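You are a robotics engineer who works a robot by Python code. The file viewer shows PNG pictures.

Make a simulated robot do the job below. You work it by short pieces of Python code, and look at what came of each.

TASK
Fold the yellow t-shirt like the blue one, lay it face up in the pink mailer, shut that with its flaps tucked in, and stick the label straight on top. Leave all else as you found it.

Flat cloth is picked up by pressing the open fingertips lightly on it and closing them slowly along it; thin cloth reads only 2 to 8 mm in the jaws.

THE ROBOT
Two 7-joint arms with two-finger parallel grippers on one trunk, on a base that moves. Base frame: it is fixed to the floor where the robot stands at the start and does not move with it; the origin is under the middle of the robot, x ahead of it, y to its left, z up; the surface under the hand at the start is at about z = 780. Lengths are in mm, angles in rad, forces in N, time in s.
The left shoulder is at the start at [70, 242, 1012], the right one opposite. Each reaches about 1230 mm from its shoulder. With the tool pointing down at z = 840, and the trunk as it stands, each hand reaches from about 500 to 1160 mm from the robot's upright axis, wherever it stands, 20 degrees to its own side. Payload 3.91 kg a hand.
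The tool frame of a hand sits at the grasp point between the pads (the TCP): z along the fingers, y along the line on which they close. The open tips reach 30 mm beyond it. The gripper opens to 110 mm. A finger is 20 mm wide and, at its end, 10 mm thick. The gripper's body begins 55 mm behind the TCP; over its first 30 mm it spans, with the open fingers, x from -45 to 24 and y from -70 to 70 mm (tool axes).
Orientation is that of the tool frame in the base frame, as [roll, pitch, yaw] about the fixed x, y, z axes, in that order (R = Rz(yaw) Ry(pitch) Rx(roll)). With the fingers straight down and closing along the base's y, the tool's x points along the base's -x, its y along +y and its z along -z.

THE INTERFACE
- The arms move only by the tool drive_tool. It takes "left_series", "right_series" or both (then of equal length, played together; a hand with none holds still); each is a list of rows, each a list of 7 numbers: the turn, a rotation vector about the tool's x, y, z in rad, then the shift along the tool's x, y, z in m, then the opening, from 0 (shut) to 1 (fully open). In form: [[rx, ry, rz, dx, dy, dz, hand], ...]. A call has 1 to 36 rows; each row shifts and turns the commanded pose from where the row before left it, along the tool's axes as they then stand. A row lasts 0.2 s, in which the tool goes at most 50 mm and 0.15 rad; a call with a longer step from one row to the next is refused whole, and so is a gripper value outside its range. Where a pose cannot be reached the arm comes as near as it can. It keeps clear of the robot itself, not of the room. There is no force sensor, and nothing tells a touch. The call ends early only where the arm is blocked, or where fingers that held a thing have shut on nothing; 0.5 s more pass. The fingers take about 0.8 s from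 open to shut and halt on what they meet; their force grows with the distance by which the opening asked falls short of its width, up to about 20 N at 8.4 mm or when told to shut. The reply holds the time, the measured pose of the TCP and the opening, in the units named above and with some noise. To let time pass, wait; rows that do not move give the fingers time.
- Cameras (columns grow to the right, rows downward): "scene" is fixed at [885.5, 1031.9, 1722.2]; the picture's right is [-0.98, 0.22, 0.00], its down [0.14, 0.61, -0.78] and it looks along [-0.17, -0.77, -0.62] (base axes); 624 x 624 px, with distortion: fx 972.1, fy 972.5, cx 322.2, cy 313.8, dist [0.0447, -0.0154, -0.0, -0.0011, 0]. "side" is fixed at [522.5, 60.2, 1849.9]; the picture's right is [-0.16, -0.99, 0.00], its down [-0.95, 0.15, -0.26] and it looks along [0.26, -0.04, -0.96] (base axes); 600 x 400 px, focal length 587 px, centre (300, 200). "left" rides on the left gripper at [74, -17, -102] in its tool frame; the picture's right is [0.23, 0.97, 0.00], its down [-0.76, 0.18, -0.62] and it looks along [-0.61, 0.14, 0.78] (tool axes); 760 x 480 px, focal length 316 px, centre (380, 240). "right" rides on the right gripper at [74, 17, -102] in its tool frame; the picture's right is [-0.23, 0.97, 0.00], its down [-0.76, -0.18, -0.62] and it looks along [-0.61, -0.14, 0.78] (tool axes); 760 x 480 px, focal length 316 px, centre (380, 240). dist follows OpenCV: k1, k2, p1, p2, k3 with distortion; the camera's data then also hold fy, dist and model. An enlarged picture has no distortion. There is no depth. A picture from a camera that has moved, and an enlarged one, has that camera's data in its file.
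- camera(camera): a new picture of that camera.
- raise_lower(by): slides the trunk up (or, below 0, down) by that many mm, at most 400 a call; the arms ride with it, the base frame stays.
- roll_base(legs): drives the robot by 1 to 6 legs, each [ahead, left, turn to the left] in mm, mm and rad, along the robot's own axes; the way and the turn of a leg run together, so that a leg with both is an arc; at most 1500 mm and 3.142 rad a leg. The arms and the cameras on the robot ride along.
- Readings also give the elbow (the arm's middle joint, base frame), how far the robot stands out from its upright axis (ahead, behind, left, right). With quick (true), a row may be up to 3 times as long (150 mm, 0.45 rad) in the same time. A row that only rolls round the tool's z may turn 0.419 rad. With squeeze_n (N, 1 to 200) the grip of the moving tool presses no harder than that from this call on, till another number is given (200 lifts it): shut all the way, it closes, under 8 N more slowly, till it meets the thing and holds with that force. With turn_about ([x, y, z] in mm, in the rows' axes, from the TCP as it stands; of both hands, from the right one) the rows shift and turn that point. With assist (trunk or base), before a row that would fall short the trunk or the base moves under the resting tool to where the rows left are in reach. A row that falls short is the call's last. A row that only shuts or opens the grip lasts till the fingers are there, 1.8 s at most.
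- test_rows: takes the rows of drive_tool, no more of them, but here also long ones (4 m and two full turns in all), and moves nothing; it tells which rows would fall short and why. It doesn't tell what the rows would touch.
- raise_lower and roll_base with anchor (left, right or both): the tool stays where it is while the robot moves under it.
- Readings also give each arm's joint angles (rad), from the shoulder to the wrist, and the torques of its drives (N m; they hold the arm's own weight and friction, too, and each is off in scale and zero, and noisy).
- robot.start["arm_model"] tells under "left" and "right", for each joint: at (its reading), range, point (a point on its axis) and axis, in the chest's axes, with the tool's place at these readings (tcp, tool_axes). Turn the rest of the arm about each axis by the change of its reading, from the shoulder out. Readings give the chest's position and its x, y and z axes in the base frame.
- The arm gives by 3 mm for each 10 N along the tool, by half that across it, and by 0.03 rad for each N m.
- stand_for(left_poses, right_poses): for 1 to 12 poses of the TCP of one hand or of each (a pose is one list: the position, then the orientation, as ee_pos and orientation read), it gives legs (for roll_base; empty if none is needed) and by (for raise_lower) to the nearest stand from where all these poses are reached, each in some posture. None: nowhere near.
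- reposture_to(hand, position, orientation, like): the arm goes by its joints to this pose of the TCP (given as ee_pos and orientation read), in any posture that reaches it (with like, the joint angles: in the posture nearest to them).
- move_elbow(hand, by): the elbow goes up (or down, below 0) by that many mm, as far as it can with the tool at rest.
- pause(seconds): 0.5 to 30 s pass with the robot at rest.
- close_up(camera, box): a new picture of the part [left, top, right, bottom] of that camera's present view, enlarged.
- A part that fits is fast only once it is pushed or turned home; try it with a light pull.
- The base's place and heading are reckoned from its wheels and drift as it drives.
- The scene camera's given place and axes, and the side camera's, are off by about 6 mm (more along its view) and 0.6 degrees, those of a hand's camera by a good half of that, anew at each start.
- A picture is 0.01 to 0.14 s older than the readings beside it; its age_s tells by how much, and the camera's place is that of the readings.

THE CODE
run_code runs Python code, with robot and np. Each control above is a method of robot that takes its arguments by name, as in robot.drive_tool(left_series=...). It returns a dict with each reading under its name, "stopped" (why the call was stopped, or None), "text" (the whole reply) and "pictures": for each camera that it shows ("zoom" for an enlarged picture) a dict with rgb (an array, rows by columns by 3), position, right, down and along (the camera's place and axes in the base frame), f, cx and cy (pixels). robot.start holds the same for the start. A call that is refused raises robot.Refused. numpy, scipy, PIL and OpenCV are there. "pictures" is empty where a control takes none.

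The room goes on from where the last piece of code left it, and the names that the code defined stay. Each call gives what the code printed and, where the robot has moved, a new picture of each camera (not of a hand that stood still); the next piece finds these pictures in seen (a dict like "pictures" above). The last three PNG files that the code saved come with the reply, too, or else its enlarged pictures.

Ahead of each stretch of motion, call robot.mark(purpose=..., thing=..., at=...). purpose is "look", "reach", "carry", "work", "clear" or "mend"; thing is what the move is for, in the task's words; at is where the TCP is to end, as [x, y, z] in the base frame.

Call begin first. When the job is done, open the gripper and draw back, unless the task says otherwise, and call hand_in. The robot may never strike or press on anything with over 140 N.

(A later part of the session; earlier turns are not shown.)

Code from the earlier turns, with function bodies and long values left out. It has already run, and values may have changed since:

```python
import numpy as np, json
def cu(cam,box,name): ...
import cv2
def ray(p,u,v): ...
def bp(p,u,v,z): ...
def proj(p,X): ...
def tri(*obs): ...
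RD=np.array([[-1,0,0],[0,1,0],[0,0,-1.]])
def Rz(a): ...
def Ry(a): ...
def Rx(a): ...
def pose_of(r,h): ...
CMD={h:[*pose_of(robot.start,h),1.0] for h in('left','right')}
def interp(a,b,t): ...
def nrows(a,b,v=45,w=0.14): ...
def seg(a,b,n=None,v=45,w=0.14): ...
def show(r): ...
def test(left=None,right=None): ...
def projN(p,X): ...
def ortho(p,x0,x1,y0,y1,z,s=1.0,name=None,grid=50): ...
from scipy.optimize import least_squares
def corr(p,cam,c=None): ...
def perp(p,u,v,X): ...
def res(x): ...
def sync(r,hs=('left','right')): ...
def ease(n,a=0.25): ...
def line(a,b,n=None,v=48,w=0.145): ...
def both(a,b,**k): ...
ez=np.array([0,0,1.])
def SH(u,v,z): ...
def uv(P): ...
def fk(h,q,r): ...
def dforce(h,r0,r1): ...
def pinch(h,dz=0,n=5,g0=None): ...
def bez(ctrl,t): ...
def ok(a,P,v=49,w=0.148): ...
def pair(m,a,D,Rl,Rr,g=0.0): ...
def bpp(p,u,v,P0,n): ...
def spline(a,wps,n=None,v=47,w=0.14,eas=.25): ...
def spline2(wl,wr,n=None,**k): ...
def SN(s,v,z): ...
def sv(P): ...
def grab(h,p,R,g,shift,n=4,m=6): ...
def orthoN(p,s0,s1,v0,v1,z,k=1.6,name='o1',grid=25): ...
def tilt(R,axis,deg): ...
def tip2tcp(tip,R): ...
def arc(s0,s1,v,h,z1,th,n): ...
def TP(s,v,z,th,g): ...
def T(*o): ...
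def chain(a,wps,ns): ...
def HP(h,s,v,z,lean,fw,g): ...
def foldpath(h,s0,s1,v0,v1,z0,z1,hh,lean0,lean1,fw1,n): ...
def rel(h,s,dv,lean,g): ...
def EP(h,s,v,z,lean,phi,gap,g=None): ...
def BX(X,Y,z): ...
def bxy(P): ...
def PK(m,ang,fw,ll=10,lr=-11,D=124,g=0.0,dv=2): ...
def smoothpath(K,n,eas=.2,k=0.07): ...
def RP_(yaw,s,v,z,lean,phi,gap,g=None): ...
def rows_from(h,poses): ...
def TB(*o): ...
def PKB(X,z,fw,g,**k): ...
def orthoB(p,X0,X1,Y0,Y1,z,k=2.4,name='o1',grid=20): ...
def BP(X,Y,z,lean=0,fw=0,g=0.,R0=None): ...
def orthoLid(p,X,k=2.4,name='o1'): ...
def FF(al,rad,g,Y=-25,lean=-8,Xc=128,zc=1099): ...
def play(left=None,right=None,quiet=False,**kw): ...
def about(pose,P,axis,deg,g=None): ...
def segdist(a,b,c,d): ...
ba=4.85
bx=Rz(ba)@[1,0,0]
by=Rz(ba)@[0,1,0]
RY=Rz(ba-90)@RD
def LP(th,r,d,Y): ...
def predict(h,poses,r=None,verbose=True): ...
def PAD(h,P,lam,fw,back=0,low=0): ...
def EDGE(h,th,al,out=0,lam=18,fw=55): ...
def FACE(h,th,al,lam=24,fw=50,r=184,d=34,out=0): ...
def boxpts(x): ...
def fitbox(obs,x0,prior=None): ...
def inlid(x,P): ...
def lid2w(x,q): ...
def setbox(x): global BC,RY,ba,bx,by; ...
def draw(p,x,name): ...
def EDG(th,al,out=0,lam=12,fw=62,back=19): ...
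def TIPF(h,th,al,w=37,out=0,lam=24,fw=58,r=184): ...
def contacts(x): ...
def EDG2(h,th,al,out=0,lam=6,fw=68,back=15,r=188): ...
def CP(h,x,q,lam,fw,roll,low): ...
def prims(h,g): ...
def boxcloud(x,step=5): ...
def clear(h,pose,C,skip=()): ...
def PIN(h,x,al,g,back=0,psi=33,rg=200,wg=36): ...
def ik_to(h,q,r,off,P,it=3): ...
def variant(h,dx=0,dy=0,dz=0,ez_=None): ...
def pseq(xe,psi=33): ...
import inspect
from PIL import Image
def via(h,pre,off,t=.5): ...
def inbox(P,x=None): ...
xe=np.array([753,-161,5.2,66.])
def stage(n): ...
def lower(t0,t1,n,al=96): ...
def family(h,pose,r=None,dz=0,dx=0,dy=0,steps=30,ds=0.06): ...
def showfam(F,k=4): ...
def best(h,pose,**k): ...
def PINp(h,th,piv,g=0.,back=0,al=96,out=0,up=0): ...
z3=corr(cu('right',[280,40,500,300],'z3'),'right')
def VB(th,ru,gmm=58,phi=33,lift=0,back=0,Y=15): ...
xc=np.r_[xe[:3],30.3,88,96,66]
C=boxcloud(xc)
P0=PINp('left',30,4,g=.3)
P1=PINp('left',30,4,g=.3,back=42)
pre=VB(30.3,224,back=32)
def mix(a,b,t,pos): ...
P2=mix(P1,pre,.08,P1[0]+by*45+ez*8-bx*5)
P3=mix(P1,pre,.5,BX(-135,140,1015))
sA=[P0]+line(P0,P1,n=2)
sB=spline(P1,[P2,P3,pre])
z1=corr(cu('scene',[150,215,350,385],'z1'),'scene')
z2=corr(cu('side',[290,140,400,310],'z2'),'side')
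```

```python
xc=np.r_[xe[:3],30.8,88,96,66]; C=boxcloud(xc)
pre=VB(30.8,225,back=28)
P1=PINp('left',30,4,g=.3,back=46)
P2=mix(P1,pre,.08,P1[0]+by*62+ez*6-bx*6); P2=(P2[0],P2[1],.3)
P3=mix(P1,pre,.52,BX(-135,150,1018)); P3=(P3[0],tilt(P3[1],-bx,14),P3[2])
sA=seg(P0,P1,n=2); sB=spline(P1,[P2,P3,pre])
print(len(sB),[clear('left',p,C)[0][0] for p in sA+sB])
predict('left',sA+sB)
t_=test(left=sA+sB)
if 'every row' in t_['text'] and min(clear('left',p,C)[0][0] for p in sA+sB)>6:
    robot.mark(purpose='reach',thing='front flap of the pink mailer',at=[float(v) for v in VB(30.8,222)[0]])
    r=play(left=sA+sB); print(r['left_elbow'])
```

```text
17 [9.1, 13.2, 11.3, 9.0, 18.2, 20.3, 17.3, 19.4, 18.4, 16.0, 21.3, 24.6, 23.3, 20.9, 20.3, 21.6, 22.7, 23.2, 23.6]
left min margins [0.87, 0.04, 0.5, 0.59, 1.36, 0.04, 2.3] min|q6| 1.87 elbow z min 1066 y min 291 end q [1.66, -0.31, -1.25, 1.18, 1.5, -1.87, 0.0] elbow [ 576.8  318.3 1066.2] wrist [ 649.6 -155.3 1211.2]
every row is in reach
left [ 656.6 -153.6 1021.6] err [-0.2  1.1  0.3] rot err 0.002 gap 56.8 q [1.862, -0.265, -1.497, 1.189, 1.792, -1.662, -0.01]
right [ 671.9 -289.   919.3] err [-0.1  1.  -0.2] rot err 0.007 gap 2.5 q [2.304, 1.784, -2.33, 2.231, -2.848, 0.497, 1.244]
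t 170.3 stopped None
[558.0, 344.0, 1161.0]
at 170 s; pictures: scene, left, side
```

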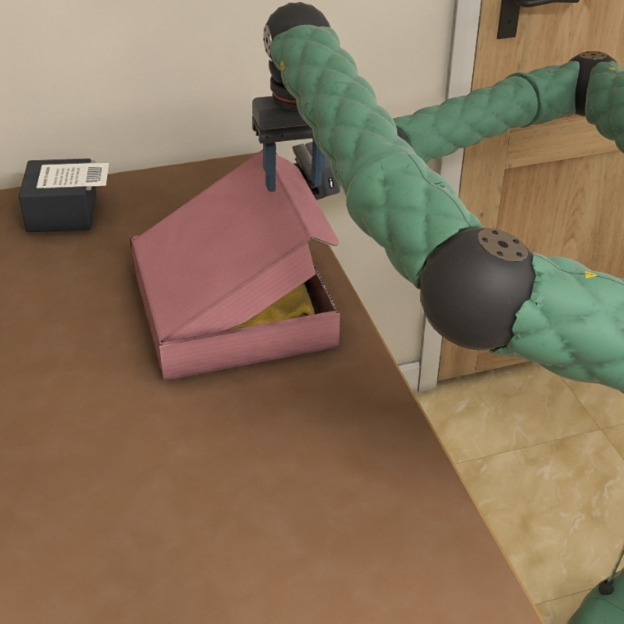

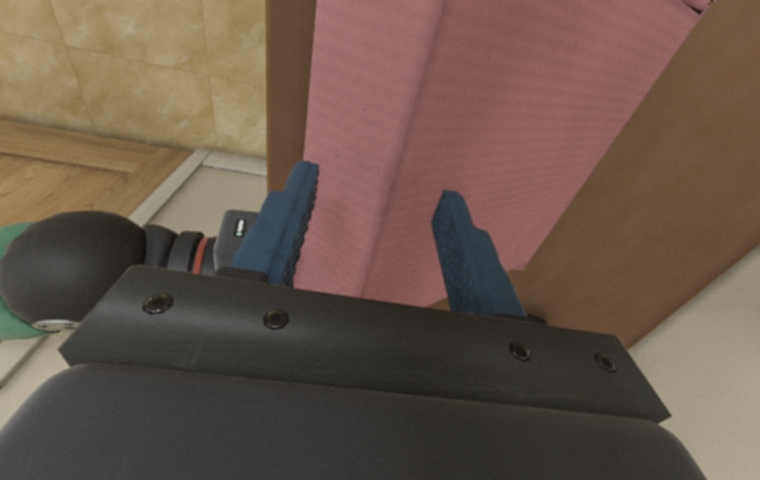

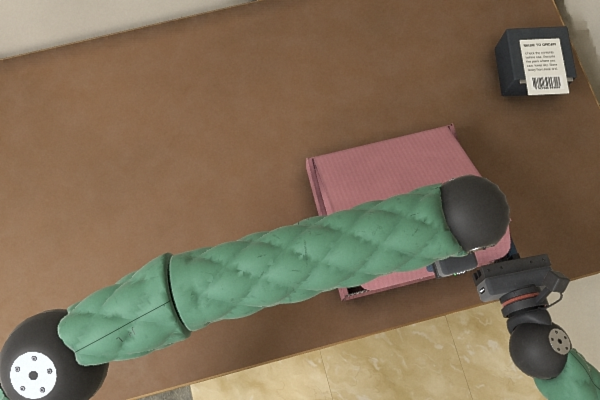

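```python
def boxlines(x):
    cx,cy,a,th,aL,aR,aF=x; Q=Rz(a); o=np.array([cx,cy,0]); B=lambda X,Y,z:o+Q@np.array([X,Y,z]); L=lambda *q:lid2w(x,q); f=np.radians(aF)
    return [(L(251,0,-127),L(251,0,127)),(L(251+56*np.cos(f),56*np.sin(f),-100),L(251+56*np.cos(f),56*np.sin(f),100)),(L(0,0,127),L(251,0,127)),(L(0,0,-127),L(251,0,-127)),
        (B(130,-139,846),B(130,139,846)),(B(130,139,845),B(-128,139,845)),(B(130,-139,845),B(-128,-139,845)),(B(-126,-139,845),B(-126,139,845)),(B(130,139,780),B(-128,139,780)),(B(130,139,780),B(130,139,845)),(B(-128,139,780),B(-128,139,845))]
def drawl(p,x,name,extra=()):
    im=np.ascontiguousarray(p['rgb']).copy()
    for A_,B_ in list(boxlines(x))+list(extra):
        for t in np.linspace(0,1,22):
            P=A_+(B_-A_)*t
            if (P-p['position'])@p['along']>10:
                u,v=proj(p,P)
                if abs(u)<3000 and abs(v)<3000: cv2.circle(im,(int(round(u)),int(round(v))),1,(0,255,255),-1)
    Image.fromarray(im).save(name+'.png')
z1=corr(cu('scene',[125,150,360,385],'z1'),'scene'); z2=corr(cu('left',[250,0,730,304],'z2'),'left')
xc=np.r_[xe[:3],30.8,88,96,66]
drawl(z1,xc,'z1'); drawl(z2,xc,'z2')
```

```text
at 170 s; pictures: z1.png, z2.png
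```

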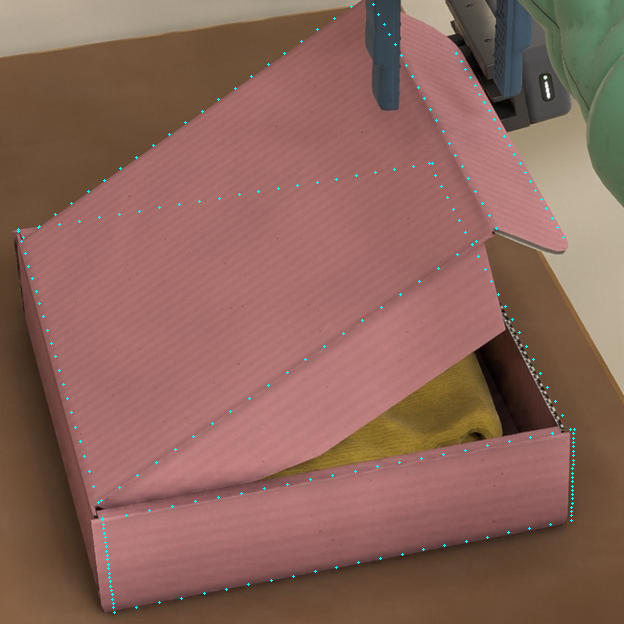

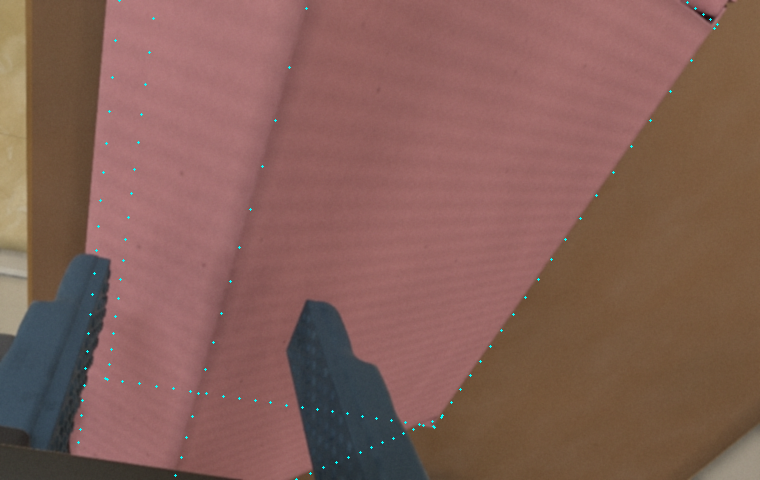

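```python
def raydist(p,u,v,A_,B_):
    o,d=ray(p,u,v); e=B_-A_; n=np.cross(d,e); n/=np.linalg.norm(n); return (A_-o)@n
def fitl(lobs,pobs,x0,free=(0,1,2,3,6)):
    free=list(free)
    def full(y): x=np.array(x0,float); x[free]=y; return x
    def f(y):
        x=full(y); Ls=boxlines(x); P=boxpts(x)
        r=[raydist(p,u,v,*Ls[i]) for i,p,u,v in lobs]
        for n,p,u,v in pobs: r+=list(perp(p,u,v,P[n]))
        return np.r_[r,(y-np.array(x0)[free])*.02]
    s=least_squares(f,np.array(x0,float)[free],loss='soft_l1'); print('fit',np.round(full(s.x),1).tolist(),np.round(s.fun[:len(lobs)+3*len(pobs)],1).tolist()); return full(s.x)
z3=corr(cu('side',[290,110,480,236],'z3'),'side'); drawl(z3,xc,'z3')
lobs=[(1,z2,107,0),(1,z2,86,250),(4,z2,715,25),(4,z2,445,410),(9,z1,93,525),(9,z1,104,605),(10,z1,569,440),(10,z1,568,515),(8,z1,120,608),(8,z1,560,521),(1,z1,565,238),(1,z1,470,58)]
pobs=[('lidL',z1,494,232),('BR',z1,15,232)]
xf=fitl(lobs,pobs,xc)
```

```text
fit [754.9, -161.1, 4.7, 30.1, 88.0, 96.0, 58.5] [0.3, 0.1, 2.6, 0.8, 1.8, 1.3, -0.4, -0.9, 0.3, 1.1, -2.5, 0.9, 0.1, 0.1, -0.2, -0.8, -2.0, 3.0]
at 170 s; pictures: z3.png
```

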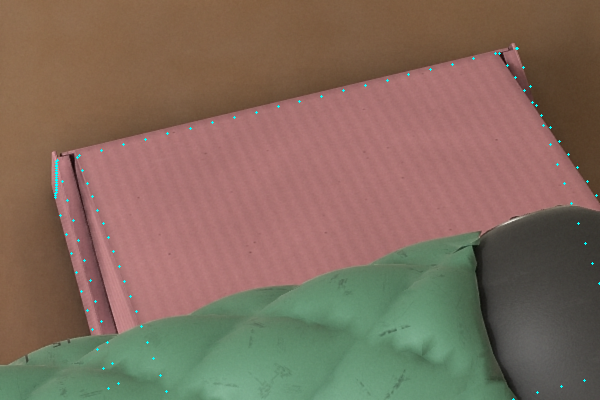

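```python
Rg0=PINp('right',30,11.5,g=.3); Rg1=PINp('right',30,13,g=.3,back=44)
xv=np.array([755,-160.2,4.6,30.3,88,88,60]); setbox(xv); C=boxcloud(xv)
def STOP(X=143.,Y=10,z=817,lean=30,g=.5):
    R=tilt(Rz(ba+180)@RD,bx,lean); return (tip2tcp(BX(X,Y,z),R),R,g)
st=STOP(); print(np.round(st[1][:,2],2),np.round(st[1][:,0],2))
pre=STOP(X=165,Y=-10,z=858)
Q2=mix(Rg1,pre,.13,Rg1[0]-by*62+ez*8); Q2=(Q2[0],Q2[1],.3)
Q3=mix(Rg1,pre,.5,BX(30,-235,950)); Q4=mix(Rg1,pre,.85,BX(165,-135,935))
sA=[Rg0]+seg(Rg0,Rg1,n=2); sB=spline(Rg1,[Q2,Q3,Q4,pre])
vb=VB(30.3,223.5,lift=.5,Y=20)
def segd(a,b,c,d):
    t=np.linspace(0,1,25)[:,None]; return np.linalg.norm((a+(b-a)*t)[:,None]-(c+(d-c)*t)[None],axis=2).min()
o=predict('right',sA+sB+[st])
for p,f in zip(sA+sB+[st],o): print(np.round(bxy(p[0])),clear('right',p,C)[0],np.round(f[0][[2,4,5,6]],2),np.round(f[1]),'arm-arm',round(min(segd(f[1],f[2],vb[0],vb[0]-190*vb[1][:,2]),segd(p[0],f[2],vb[0],vb[0]-190*vb[1][:,2]))))
test(right=sA+sB+[st])
```

```text
[-0.   0.5 -0.9] [ 1.   0.1 -0. ]
right min margins [0.67, 0.69, 0.24, 0.21, 0.03, 0.59, 1.77] min|q6| 0.49 elbow z min 905 y min -513 end q [1.77, 0.93, -1.89, 1.3, -0.9, 1.34, 0.18] elbow [ 426.1 -382.6 1058.8] wrist [ 905.5 -248.3 1007.5]
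[ -93. -123.  919.] (6.2, 'hous', 'front') [-2.3 -2.8  0.5  1.2] [  29. -506.  922.] arm-arm 159
[-115. -122.  924.] (6.5, 'F-', 'front') [-2.2 -2.8  0.5  1.1] [   7. -502.  912.] arm-arm 159
[-136. -122.  928.] (6.0, 'F-', 'front') [-2.2 -2.7  0.5  1.1] [ -16. -497.  905.] arm-arm 161
[-136. -135.  929.] (3.9, 'F-', 'front') [-2.1 -2.5  0.5  1. ] [ -19. -498.  916.] arm-arm 173
[-135. -159.  933.] (7.3, 'F-', 'front') [-2.  -2.3  0.5  0.8] [ -22. -501.  934.] arm-arm 193
[-114. -183.  937.] (24.9, 'f-', 'flapR') [-1.9 -2.   0.5  0.5] [   2. -507.  956.] arm-arm 211
[ -78. -202.  941.] (27.5, 'hous', 'front') [-1.8 -1.7  0.6  0.3] [  47. -513.  976.] arm-arm 228
[ -35. -215.  944.] (38.0, 'hous', 'lid') [-1.8 -1.5  0.8  0.2] [ 103. -513.  999.] arm-arm 245
[   8. -224.  947.] (54.6, 'hous', 'lid') [-1.8 -1.4  0.9  0.1] [ 160. -507. 1021.] arm-arm 264
[  48. -217.  947.] (57.6, 'f-', 'lid') [-1.8 -1.2  1.   0.1] [ 218. -494. 1042.] arm-arm 275
[  85. -194.  944.] (52.4, 'f-', 'lid') [-1.9 -1.1  1.1  0.1] [ 275. -473. 1060.] arm-arm 278
[ 122. -166.  940.] (58.3, 'f-', 'lid') [-1.9 -1.1  1.2  0.1] [ 332. -445. 1073.] arm-arm 263
[ 150. -135.  932.] (46.7, 'f+', 'walls') [-1.9 -1.   1.3  0.1] [ 381. -414. 1080.] arm-arm 240
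[164. -98. 917.] (37.9, 'f+', 'lid') [-1.9 -0.9  1.4  0.1] [ 410. -393. 1080.] arm-arm 214
[165. -62. 901.] (29.2, 'f+', 'lid') [-1.9 -0.9  1.4  0.1] [ 425. -381. 1077.] arm-arm 193
[165. -38. 890.] (25.9, 'f+', 'walls') [-1.9 -0.9  1.4  0.1] [ 434. -373. 1074.] arm-arm 179
[165. -25. 884.] (25.0, 'f+', 'walls') [-1.9 -0.9  1.4  0.1] [ 440. -369. 1072.] arm-arm 172
[143.  -5. 843.] (3.0, 'F+', 'walls') [-1.9 -0.9  1.3  0.2] [ 426. -383. 1059.] arm-arm 163
every row is in reach
at 170 s; pictures: scene, side
```

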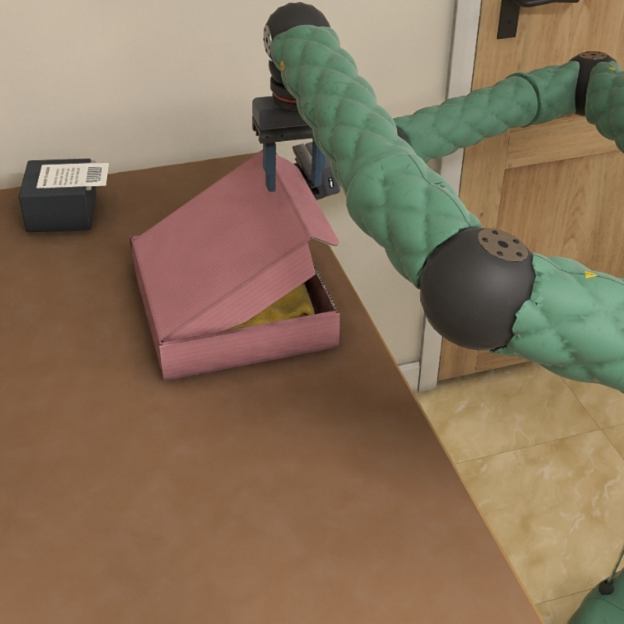

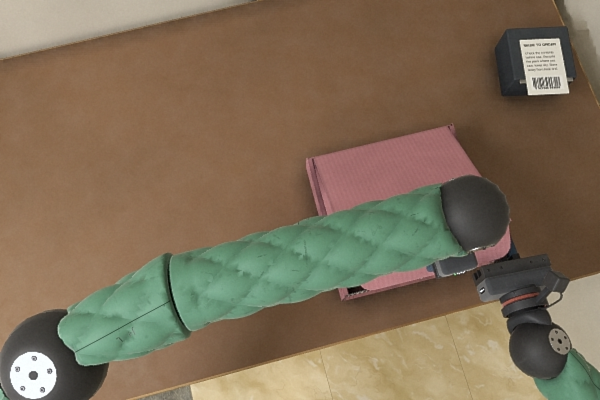

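```python
robot.mark(purpose='reach',thing='lid and front flap of the pink mailer',at=[float(v) for v in vb[0]])
r=play(left=line(CMD['left'],vb,n=4))
robot.mark(purpose='clear',thing='right side flap of the pink mailer',at=[float(v) for v in Rg1[0]])
r=play(right=[Rg0])
z1=corr(cu('scene',[125,150,360,385],'z1'),'scene'); drawl(z1,xv,'z1')
```

```text
left [ 659.7 -147.1  991.8] err [-0.2  0.7  0.7] rot err 0.004 gap 56.8 q [1.829, -0.248, -1.517, 1.227, 1.759, -1.635, -0.005]
right [ 671.9 -289.   919.1] err [-0.1  1.  -0.4] rot err 0.006 gap 2.5 q [2.304, 1.785, -2.33, 2.231, -2.85, 0.497, 1.246]
t 171.4 stopped None
left [ 659.6 -147.2  991.4] err [-0.3  0.6  0.3] rot err 0.004 gap 56.9 q [1.829, -0.25, -1.517, 1.227, 1.759, -1.635, -0.005]
right [ 672.  -288.9  918.8] err [ 0.   1.1 -0.7] rot err 0.005 gap 33.5 q [2.304, 1.784, -2.33, 2.229, -2.85, 0.497, 1.246]
t 172.1 stopped None
at 172 s; pictures: scene, right, left, side, z1.png
```

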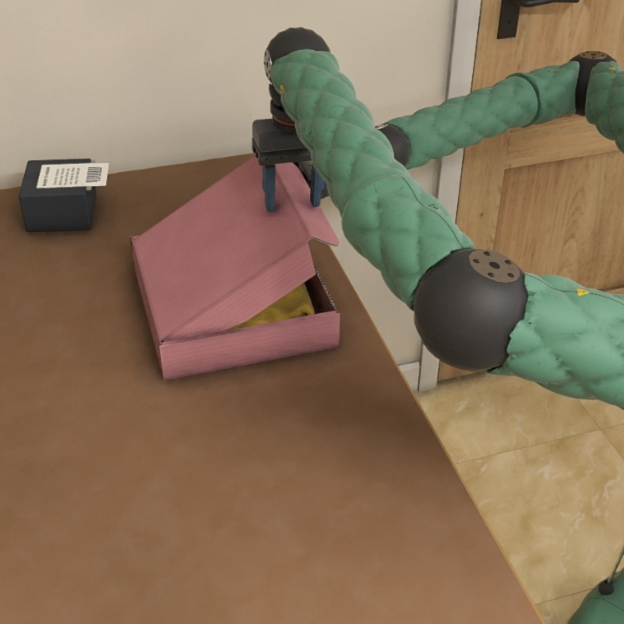

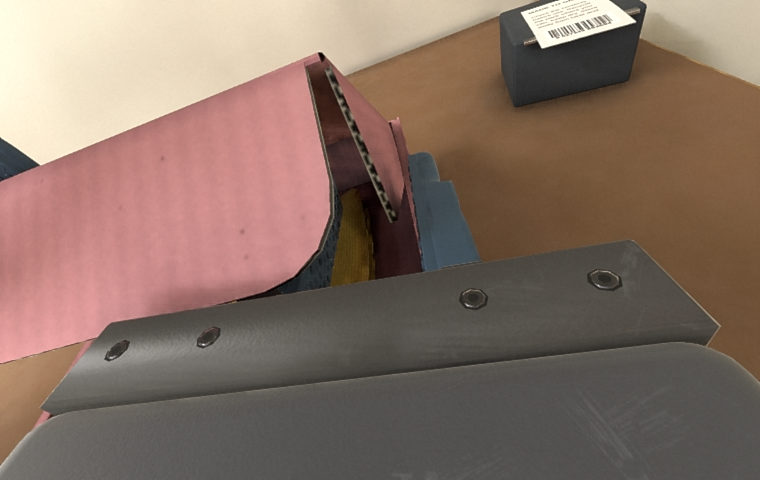

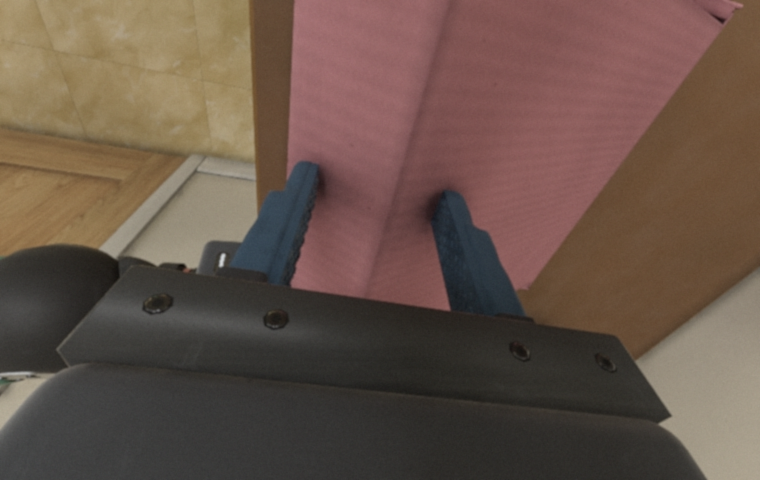

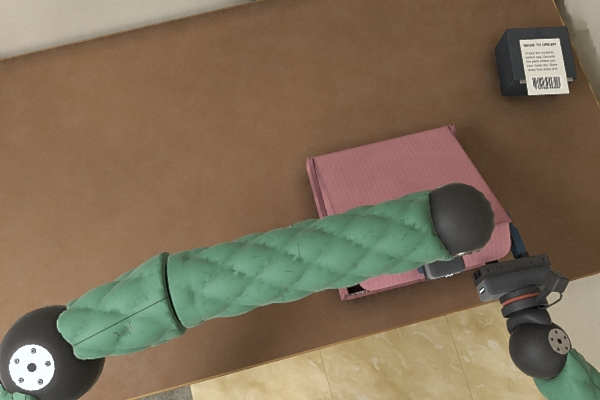

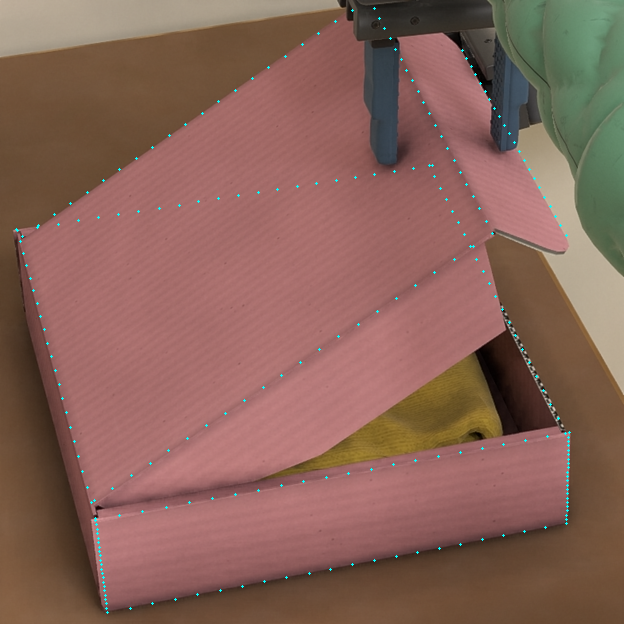

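```python
st=STOP(lean=23,Y=12); pre=STOP(X=160,Y=0,z=850,lean=23)
Rg1=PINp('right',30,12,g=.3,back=48)
Q2=mix(Rg1,pre,.10,Rg1[0]-by*64+ez*3); Q2=(Q2[0],Q2[1],.3)
Q3=mix(Rg1,pre,.52,BX(30,-230,958)); Q4=mix(Rg1,pre,.88,BX(162,-125,935))
sR=seg(Rg0,Rg1,n=2)+spline(Rg1,[Q2,Q3,Q4,pre])
n=len(sR); sL=[vb]*6+[VB(30.3-9.3*t_,223.5,lift=.5,Y=20) for t_ in ease(7)]; sL+=[sL[-1]]*(n-len(sL))
o=predict('right',sR); predict('left',sL)
print(n,[clear('right',p,C)[0][0] for p in sR])
t_=test(left=sL,right=sR)
if 'every row' in t_['text']:
    robot.mark(purpose='reach',thing='back wall of the pink mailer (to brace it)',at=[float(v) for v in st[0]])
    r=play(left=sL,right=sR); print(r['right_elbow'])
    z1=corr(cu('scene',[110,160,360,410],'z1'),'scene'); xv[3]=21; drawl(z1,xv,'z1')
```

```text
right min margins [0.72, 0.68, 0.32, 0.21, 0.11, 0.59, 1.86] min|q6| 0.46 elbow z min 899 y min -512 end q [1.8, 0.89, -1.85, 1.25, -1.02, 1.42, 0.22] elbow [ 439.5 -366.8 1072.3] wrist [ 921.3 -233.  1052.5]
left min margins [1.12, 0.15, 0.98, 1.16, 1.1, 0.37, 2.9] min|q6| 1.56 elbow z min 1139 y min 344 end q [1.84, -0.25, -1.59, 1.35, 1.64, -1.56, 0.1] elbow [ 573.   347.3 1144.9] wrist [ 600.4 -152.5 1139.2]
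17 [7.3, 7.1, 6.4, 7.8, 24.4, 24.7, 32.6, 41.0, 58.0, 53.8, 51.6, 57.9, 43.4, 32.2, 23.3, 20.8, 20.0]
every row is in reach
left [ 639.4 -148.3  954. ] err [-0.3  1.1  0.7] rot err 0.010 gap 56.8 q [1.847, -0.243, -1.588, 1.36, 1.637, -1.559, 0.101]
right [ 915.5 -159.3  876. ] err [ 0.1 -0.2 -1.6] rot err 0.006 gap 55.4 q [1.796, 0.895, -1.845, 1.262, -1.021, 1.419, 0.225]
t 176.5 stopped None
[430.0, -363.0, 1083.0]
at 177 s; pictures: scene, right, left, side, z1.png
```

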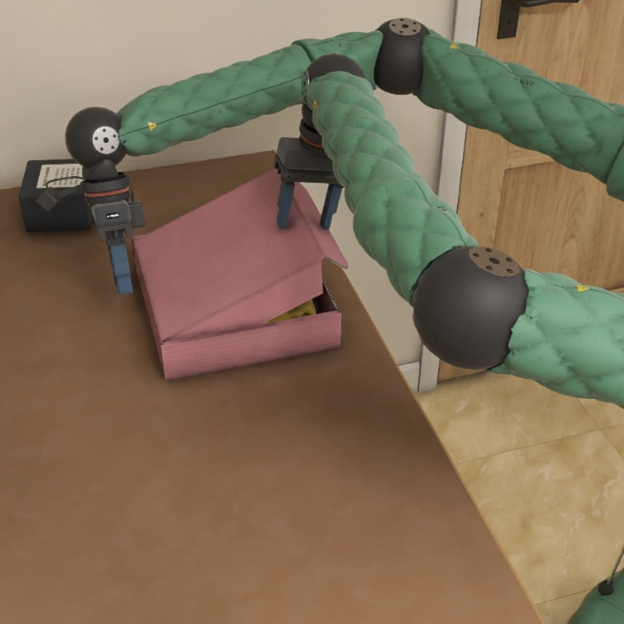

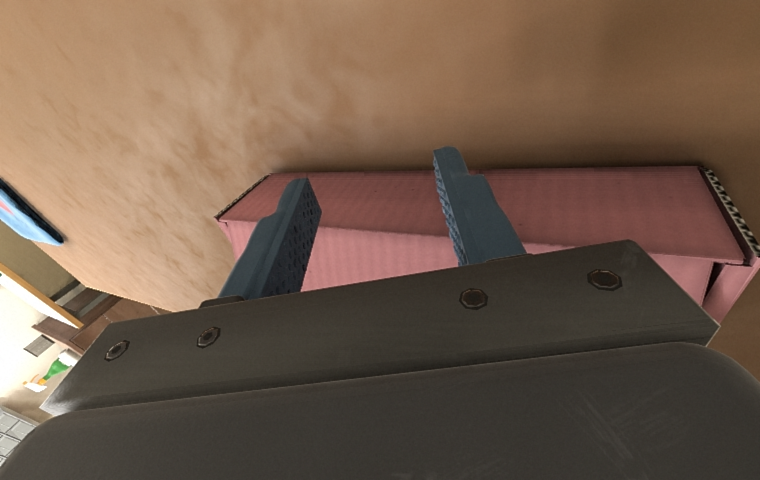

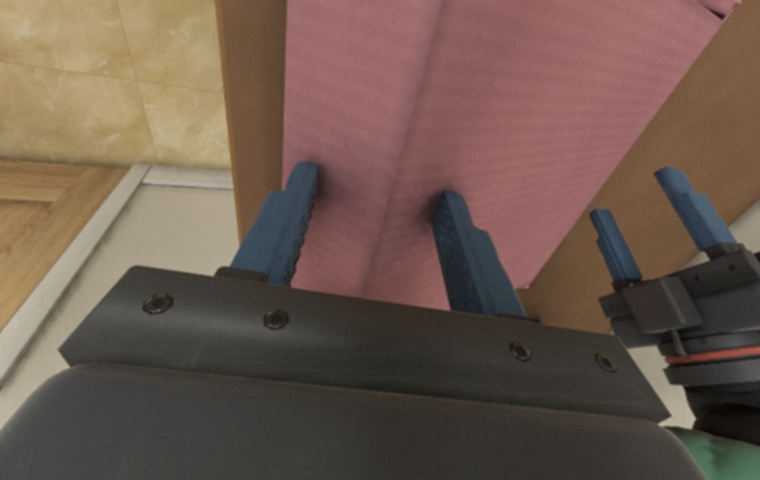

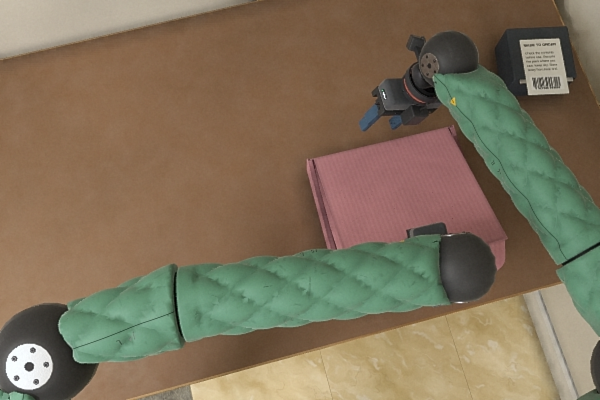

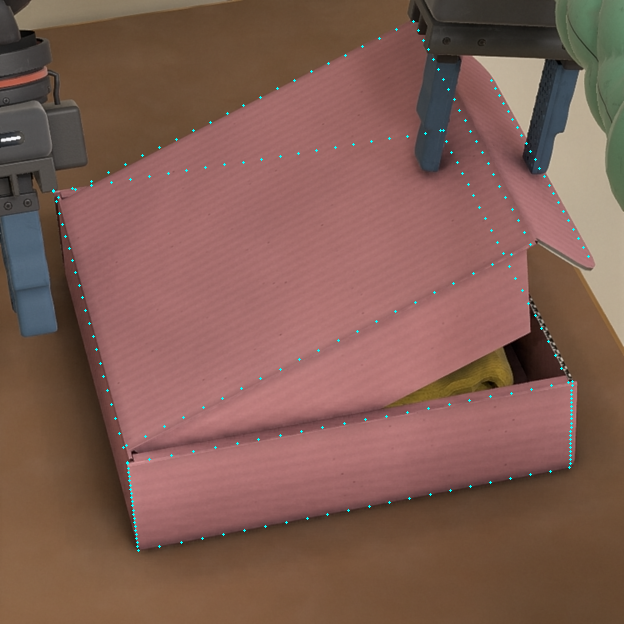

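```python
pR=corr(seen['right'],'right')
for n,u,v,z in [('bl',272,173,780),('br',702,166,780),('mid',500,168,780),('tl',217,218,845.5),('tr',757,260,845.5),('tm',380,232,846),('tm2',560,247,846)]: print(n,np.round(bxy(bp(pR,u,v,z)),1))
z2=corr(cu('left',[250,0,730,304],'z2'),'left'); drawl(z2,xv,'z2'); drawl(pR,xv,'z3')
```

```text
bl [126.4 134.9 780. ]
br [ 127.1 -137.2  780. ]
mid [127.8 -47.4 780. ]
tl [128.  132.7 845.5]
tr [ 128.  -136.4  845.5]
tm [127.5   4.3 846. ]
tm2 [127.2 -78.9 846. ]
at 177 s; pictures: z2.png, z3.png
```

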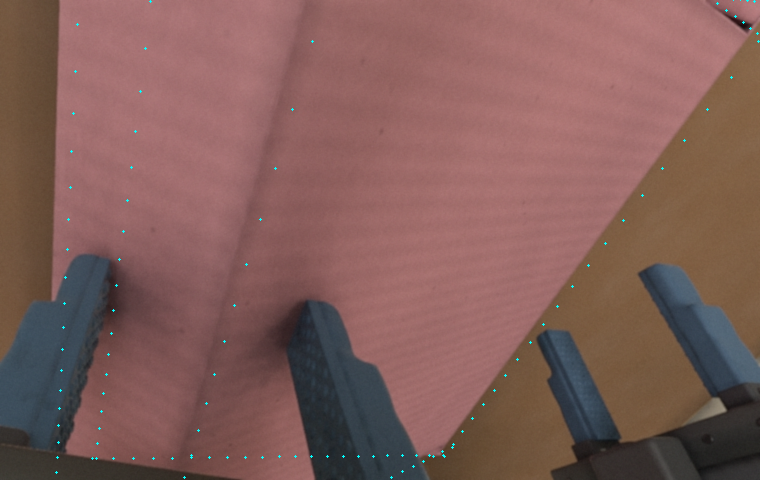

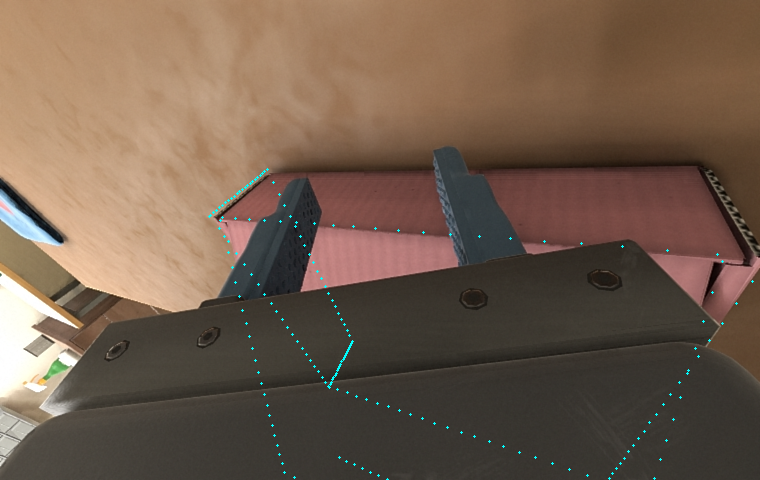

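```python
st=STOP(X=140,lean=23,Y=12)
m=STOP(X=146,lean=23,Y=9,z=824)
r=play(right=seg(CMD['right'],m,n=2)+seg(m,st,n=2))
t0=np.array(r['left_joint torques']); 
sL=[VB(21,223.5-(223.5-192)*t_,lift=.8,Y=20) for t_ in ease(7)]
robot.mark(purpose='work',thing='front flap of the pink mailer (tuck in)',at=[float(v) for v in VB(9,192,Y=20)[0]])
r0=r; r=play(left=sL)
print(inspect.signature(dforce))
z1=corr(cu('scene',[110,160,360,410],'z1'),'scene'); xv[6]=108; drawl(z1,xv,'z1')
```

```text
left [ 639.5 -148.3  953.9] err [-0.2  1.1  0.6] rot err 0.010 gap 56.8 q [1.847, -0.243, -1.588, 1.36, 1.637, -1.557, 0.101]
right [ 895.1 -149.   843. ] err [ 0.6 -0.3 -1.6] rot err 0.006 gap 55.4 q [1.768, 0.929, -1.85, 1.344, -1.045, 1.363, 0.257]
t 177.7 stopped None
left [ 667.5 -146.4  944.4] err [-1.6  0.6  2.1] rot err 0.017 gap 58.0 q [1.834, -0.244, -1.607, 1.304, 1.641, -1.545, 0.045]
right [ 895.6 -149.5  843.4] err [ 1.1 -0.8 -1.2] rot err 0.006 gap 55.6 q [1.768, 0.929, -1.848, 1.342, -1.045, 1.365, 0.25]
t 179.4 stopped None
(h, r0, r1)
at 179 s; pictures: scene, right, left, side, z1.png
```

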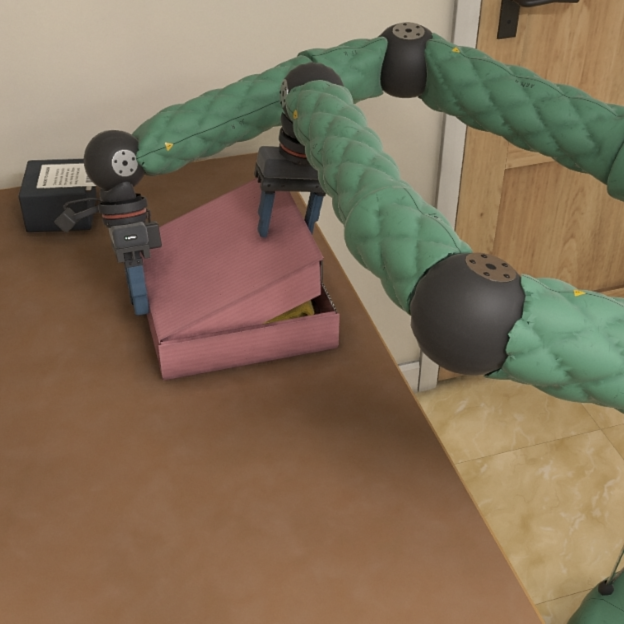

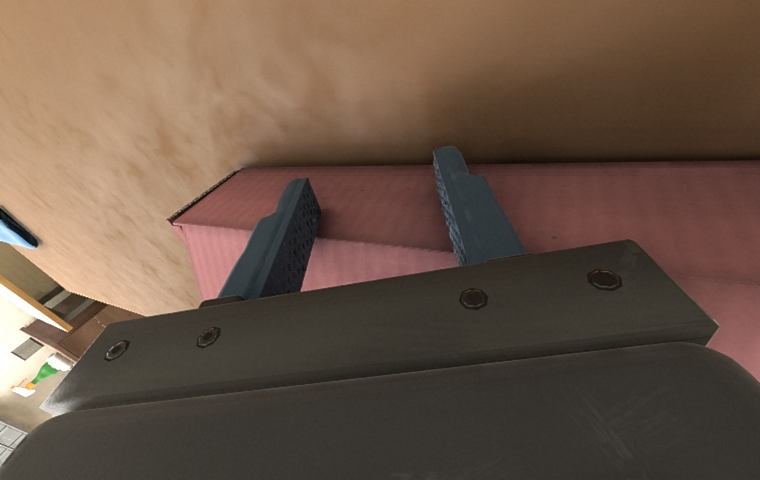

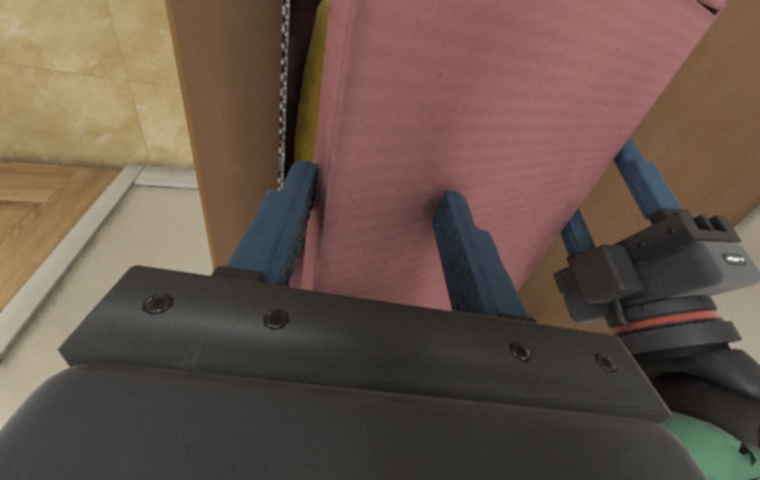

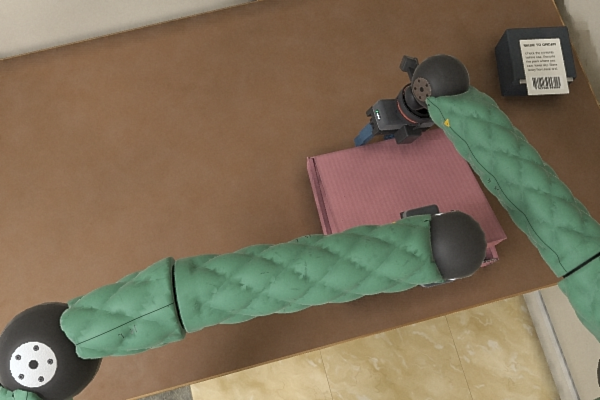

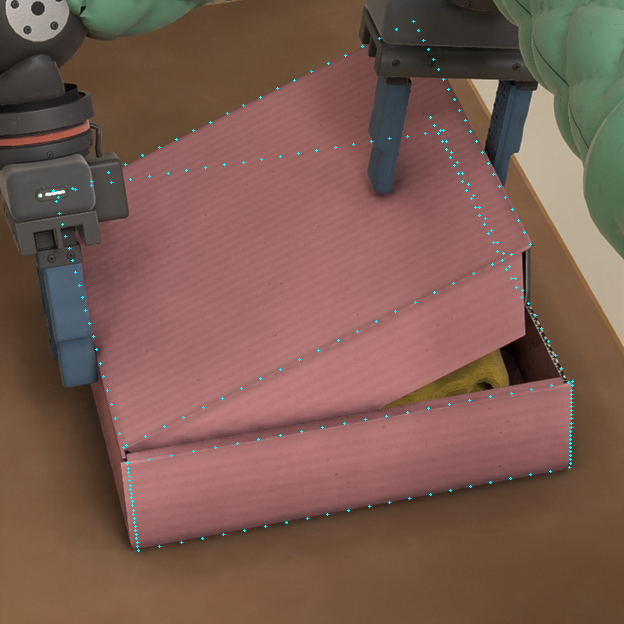

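```python
z1=corr(cu('scene',[280,220,360,330],'z1'),'scene'); z2=corr(cu('left',[220,0,420,200],'z2'),'left')
ex=[(lid2w(xv,[251,0,122]),lid2w(xv,[251+56*np.cos(np.radians(a)),56*np.sin(np.radians(a)),122])) for a in (90,100,110)]
drawl(z1,xv,'z1',ex); drawl(z2,xv,'z2'); print(dforce('left',r0,r))
```

```text
[-6.4  2.7  1.5]
at 179 s; pictures: z1.png, z2.png
```

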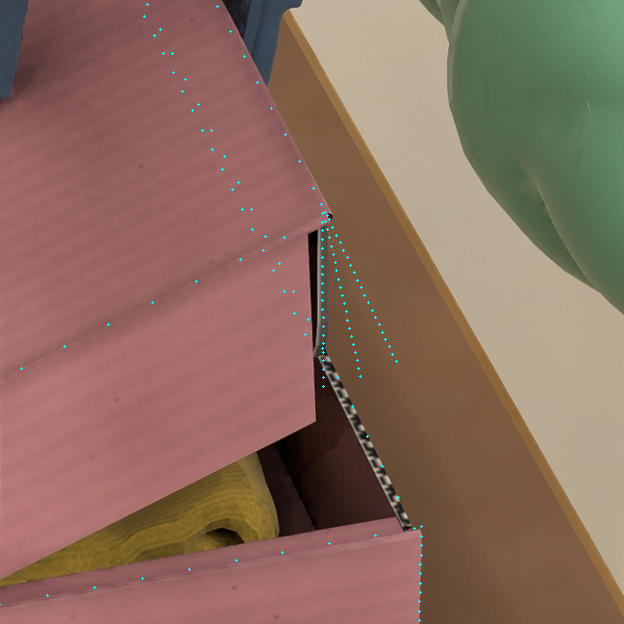

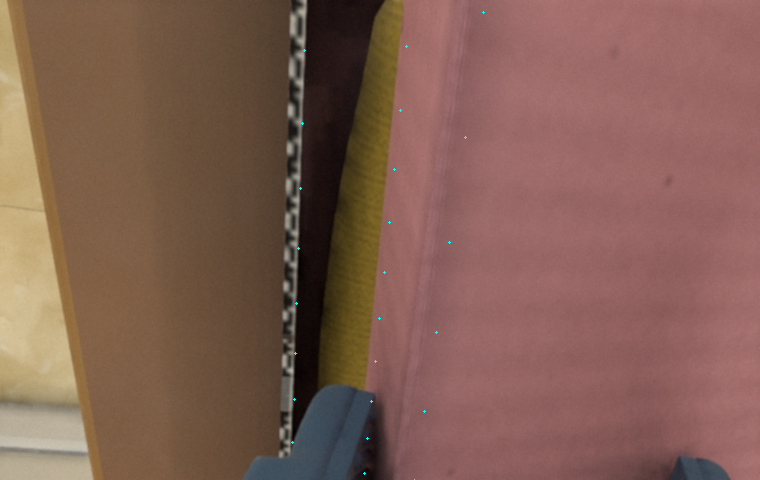

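```python
sL=[VB(21-12.5*t_,192,lift=.8,Y=20) for t_ in ease(6)]
r0=r; r=play(left=sL); print(dforce('left',r0,r))
xv[3]=8.7; xv[6]=109
z1=corr(cu('scene',[240,200,370,360],'z1'),'scene'); z2=corr(cu('left',[220,0,420,200],'z2'),'left'); drawl(z1,xv,'z1'); drawl(z2,xv,'z2')
```

```text
left [ 651.9 -147.8  895.1] err [-1.9  0.5  1.2] rot err 0.014 gap 57.8 q [1.857, -0.26, -1.716, 1.429, 1.454, -1.468, 0.201]
right [ 895.8 -149.6  843.5] err [ 1.3 -0.9 -1.1] rot err 0.005 gap 55.6 q [1.766, 0.929, -1.848, 1.342, -1.045, 1.363, 0.251]
t 180.9 stopped None
[-1.4  0.7 -1.3]
at 181 s; pictures: scene, left, side, z1.png, z2.png
```

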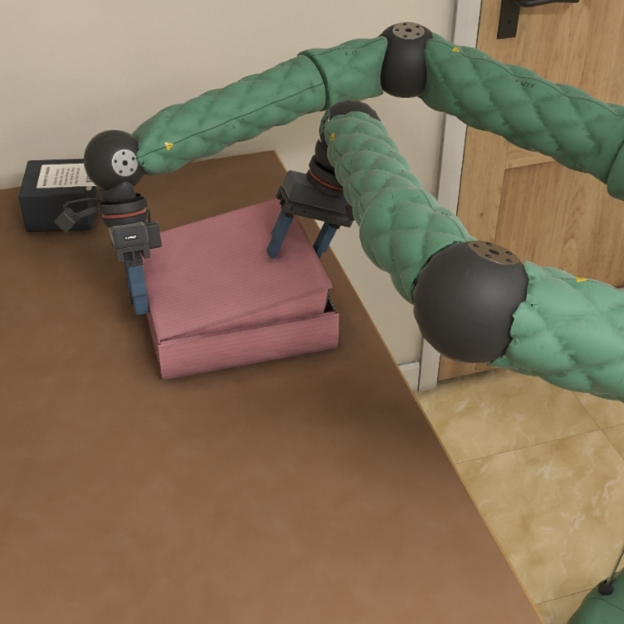

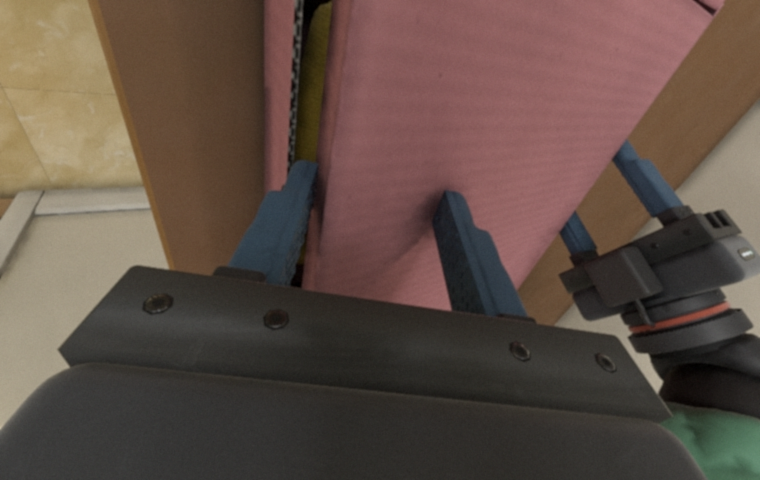

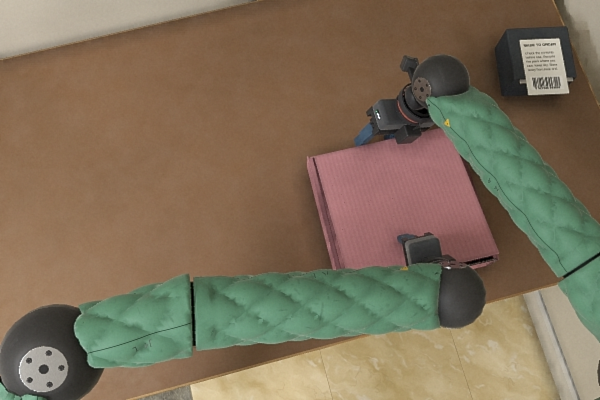

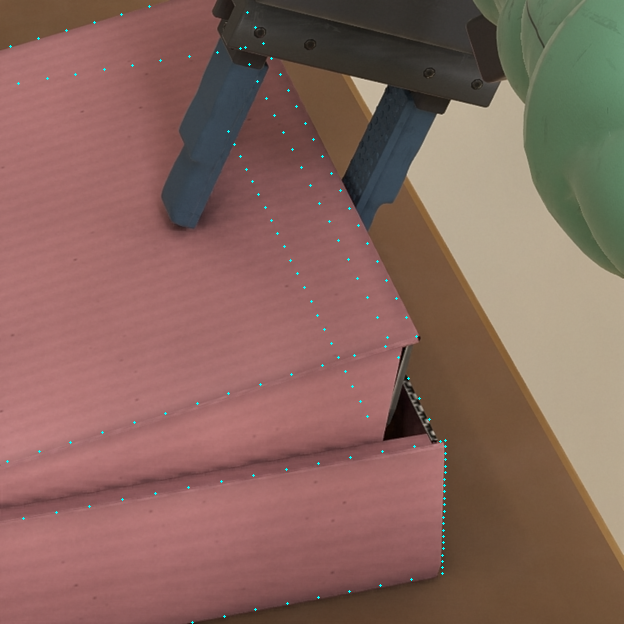

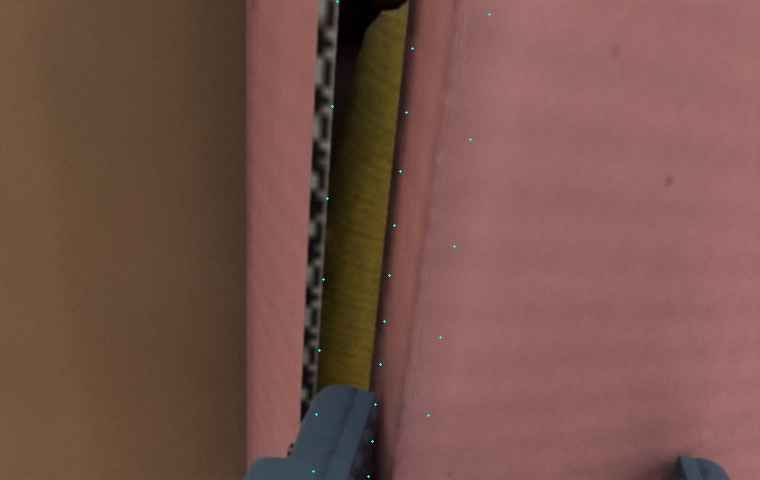

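```python
K=[(8.5,62,29.5),(8.5,68,24.5),(8.3,75,19),(7.5,80,16),(5.5,80,15),(3.5,80,14),(1.8,80,13.5),(.6,80,13),(0,80,13)]
sL=[VB(th_,192,gmm=g_,phi=f_,lift=.5,Y=20) for th_,g_,f_ in K]
print(ok(CMD['left'],sL))
robot.mark(purpose='work',thing='lid of the pink mailer (press shut)',at=[float(v) for v in sL[-1][0]])
r=play(left=sL); print(dforce('left',r0,r))
xv[3]=0; xv[6]=90
z1=corr(cu('scene',[120,190,370,400],'z1'),'scene'); drawl(z1,xv,'z1')
```

```text
True
left [ 643.9 -147.9  871.3] err [-0.6  1.1  1.1] rot err 0.009 gap 80.2 q [1.782, -0.248, -1.679, 1.389, 1.564, -1.471, 0.14]
right [ 894.7 -149.5  843.2] err [ 0.2 -0.8 -1.4] rot err 0.006 gap 55.4 q [1.768, 0.93, -1.85, 1.344, -1.045, 1.365, 0.255]
t 183.0 stopped None
[ 6.4 -2.4 -0.9]
at 183 s; pictures: scene, left, side, z1.png
```

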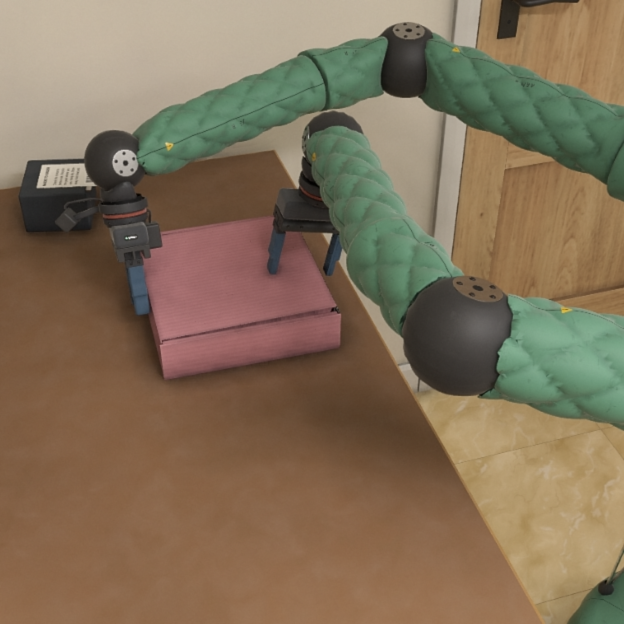

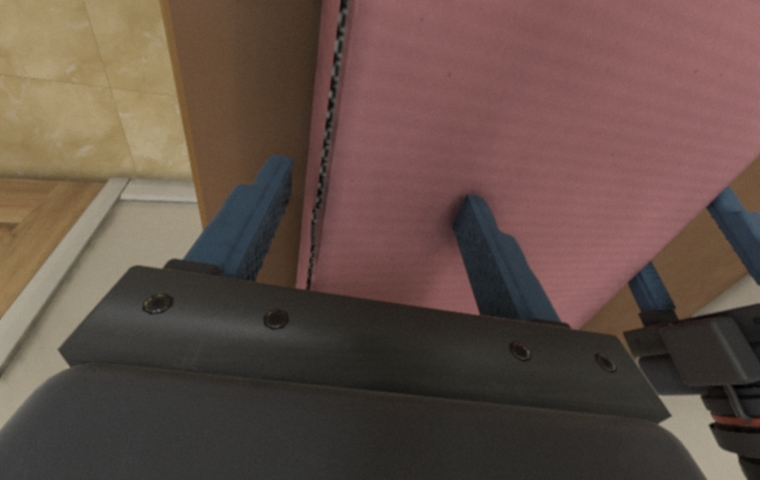

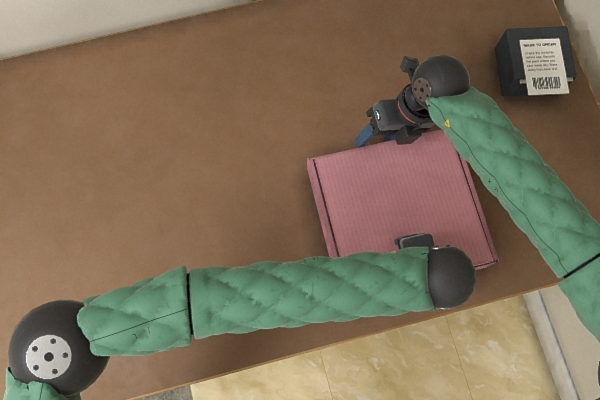

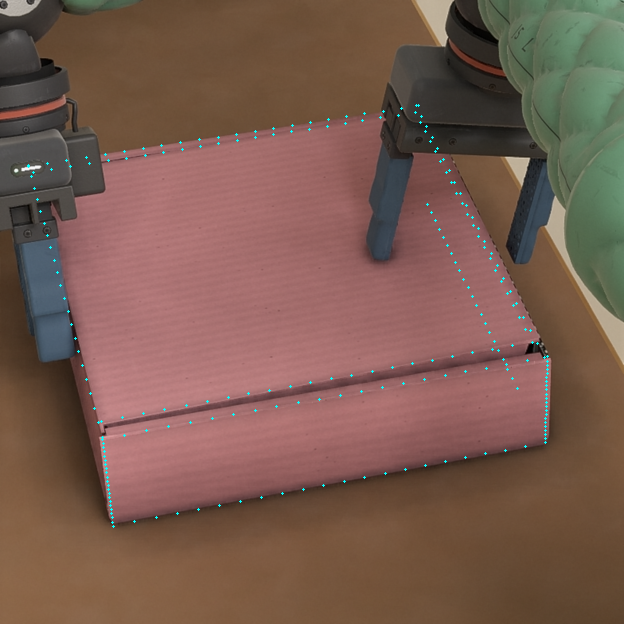

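```python
z1=corr(cu('scene',[290,280,360,350],'z1'),'scene'); z2=corr(cu('scene',[135,310,205,380],'z2'),'scene'); z3=corr(cu('left',[270,0,420,200],'z3'),'left')
```

```text
at 183 s; pictures: z1.png, z2.png, z3.png
```

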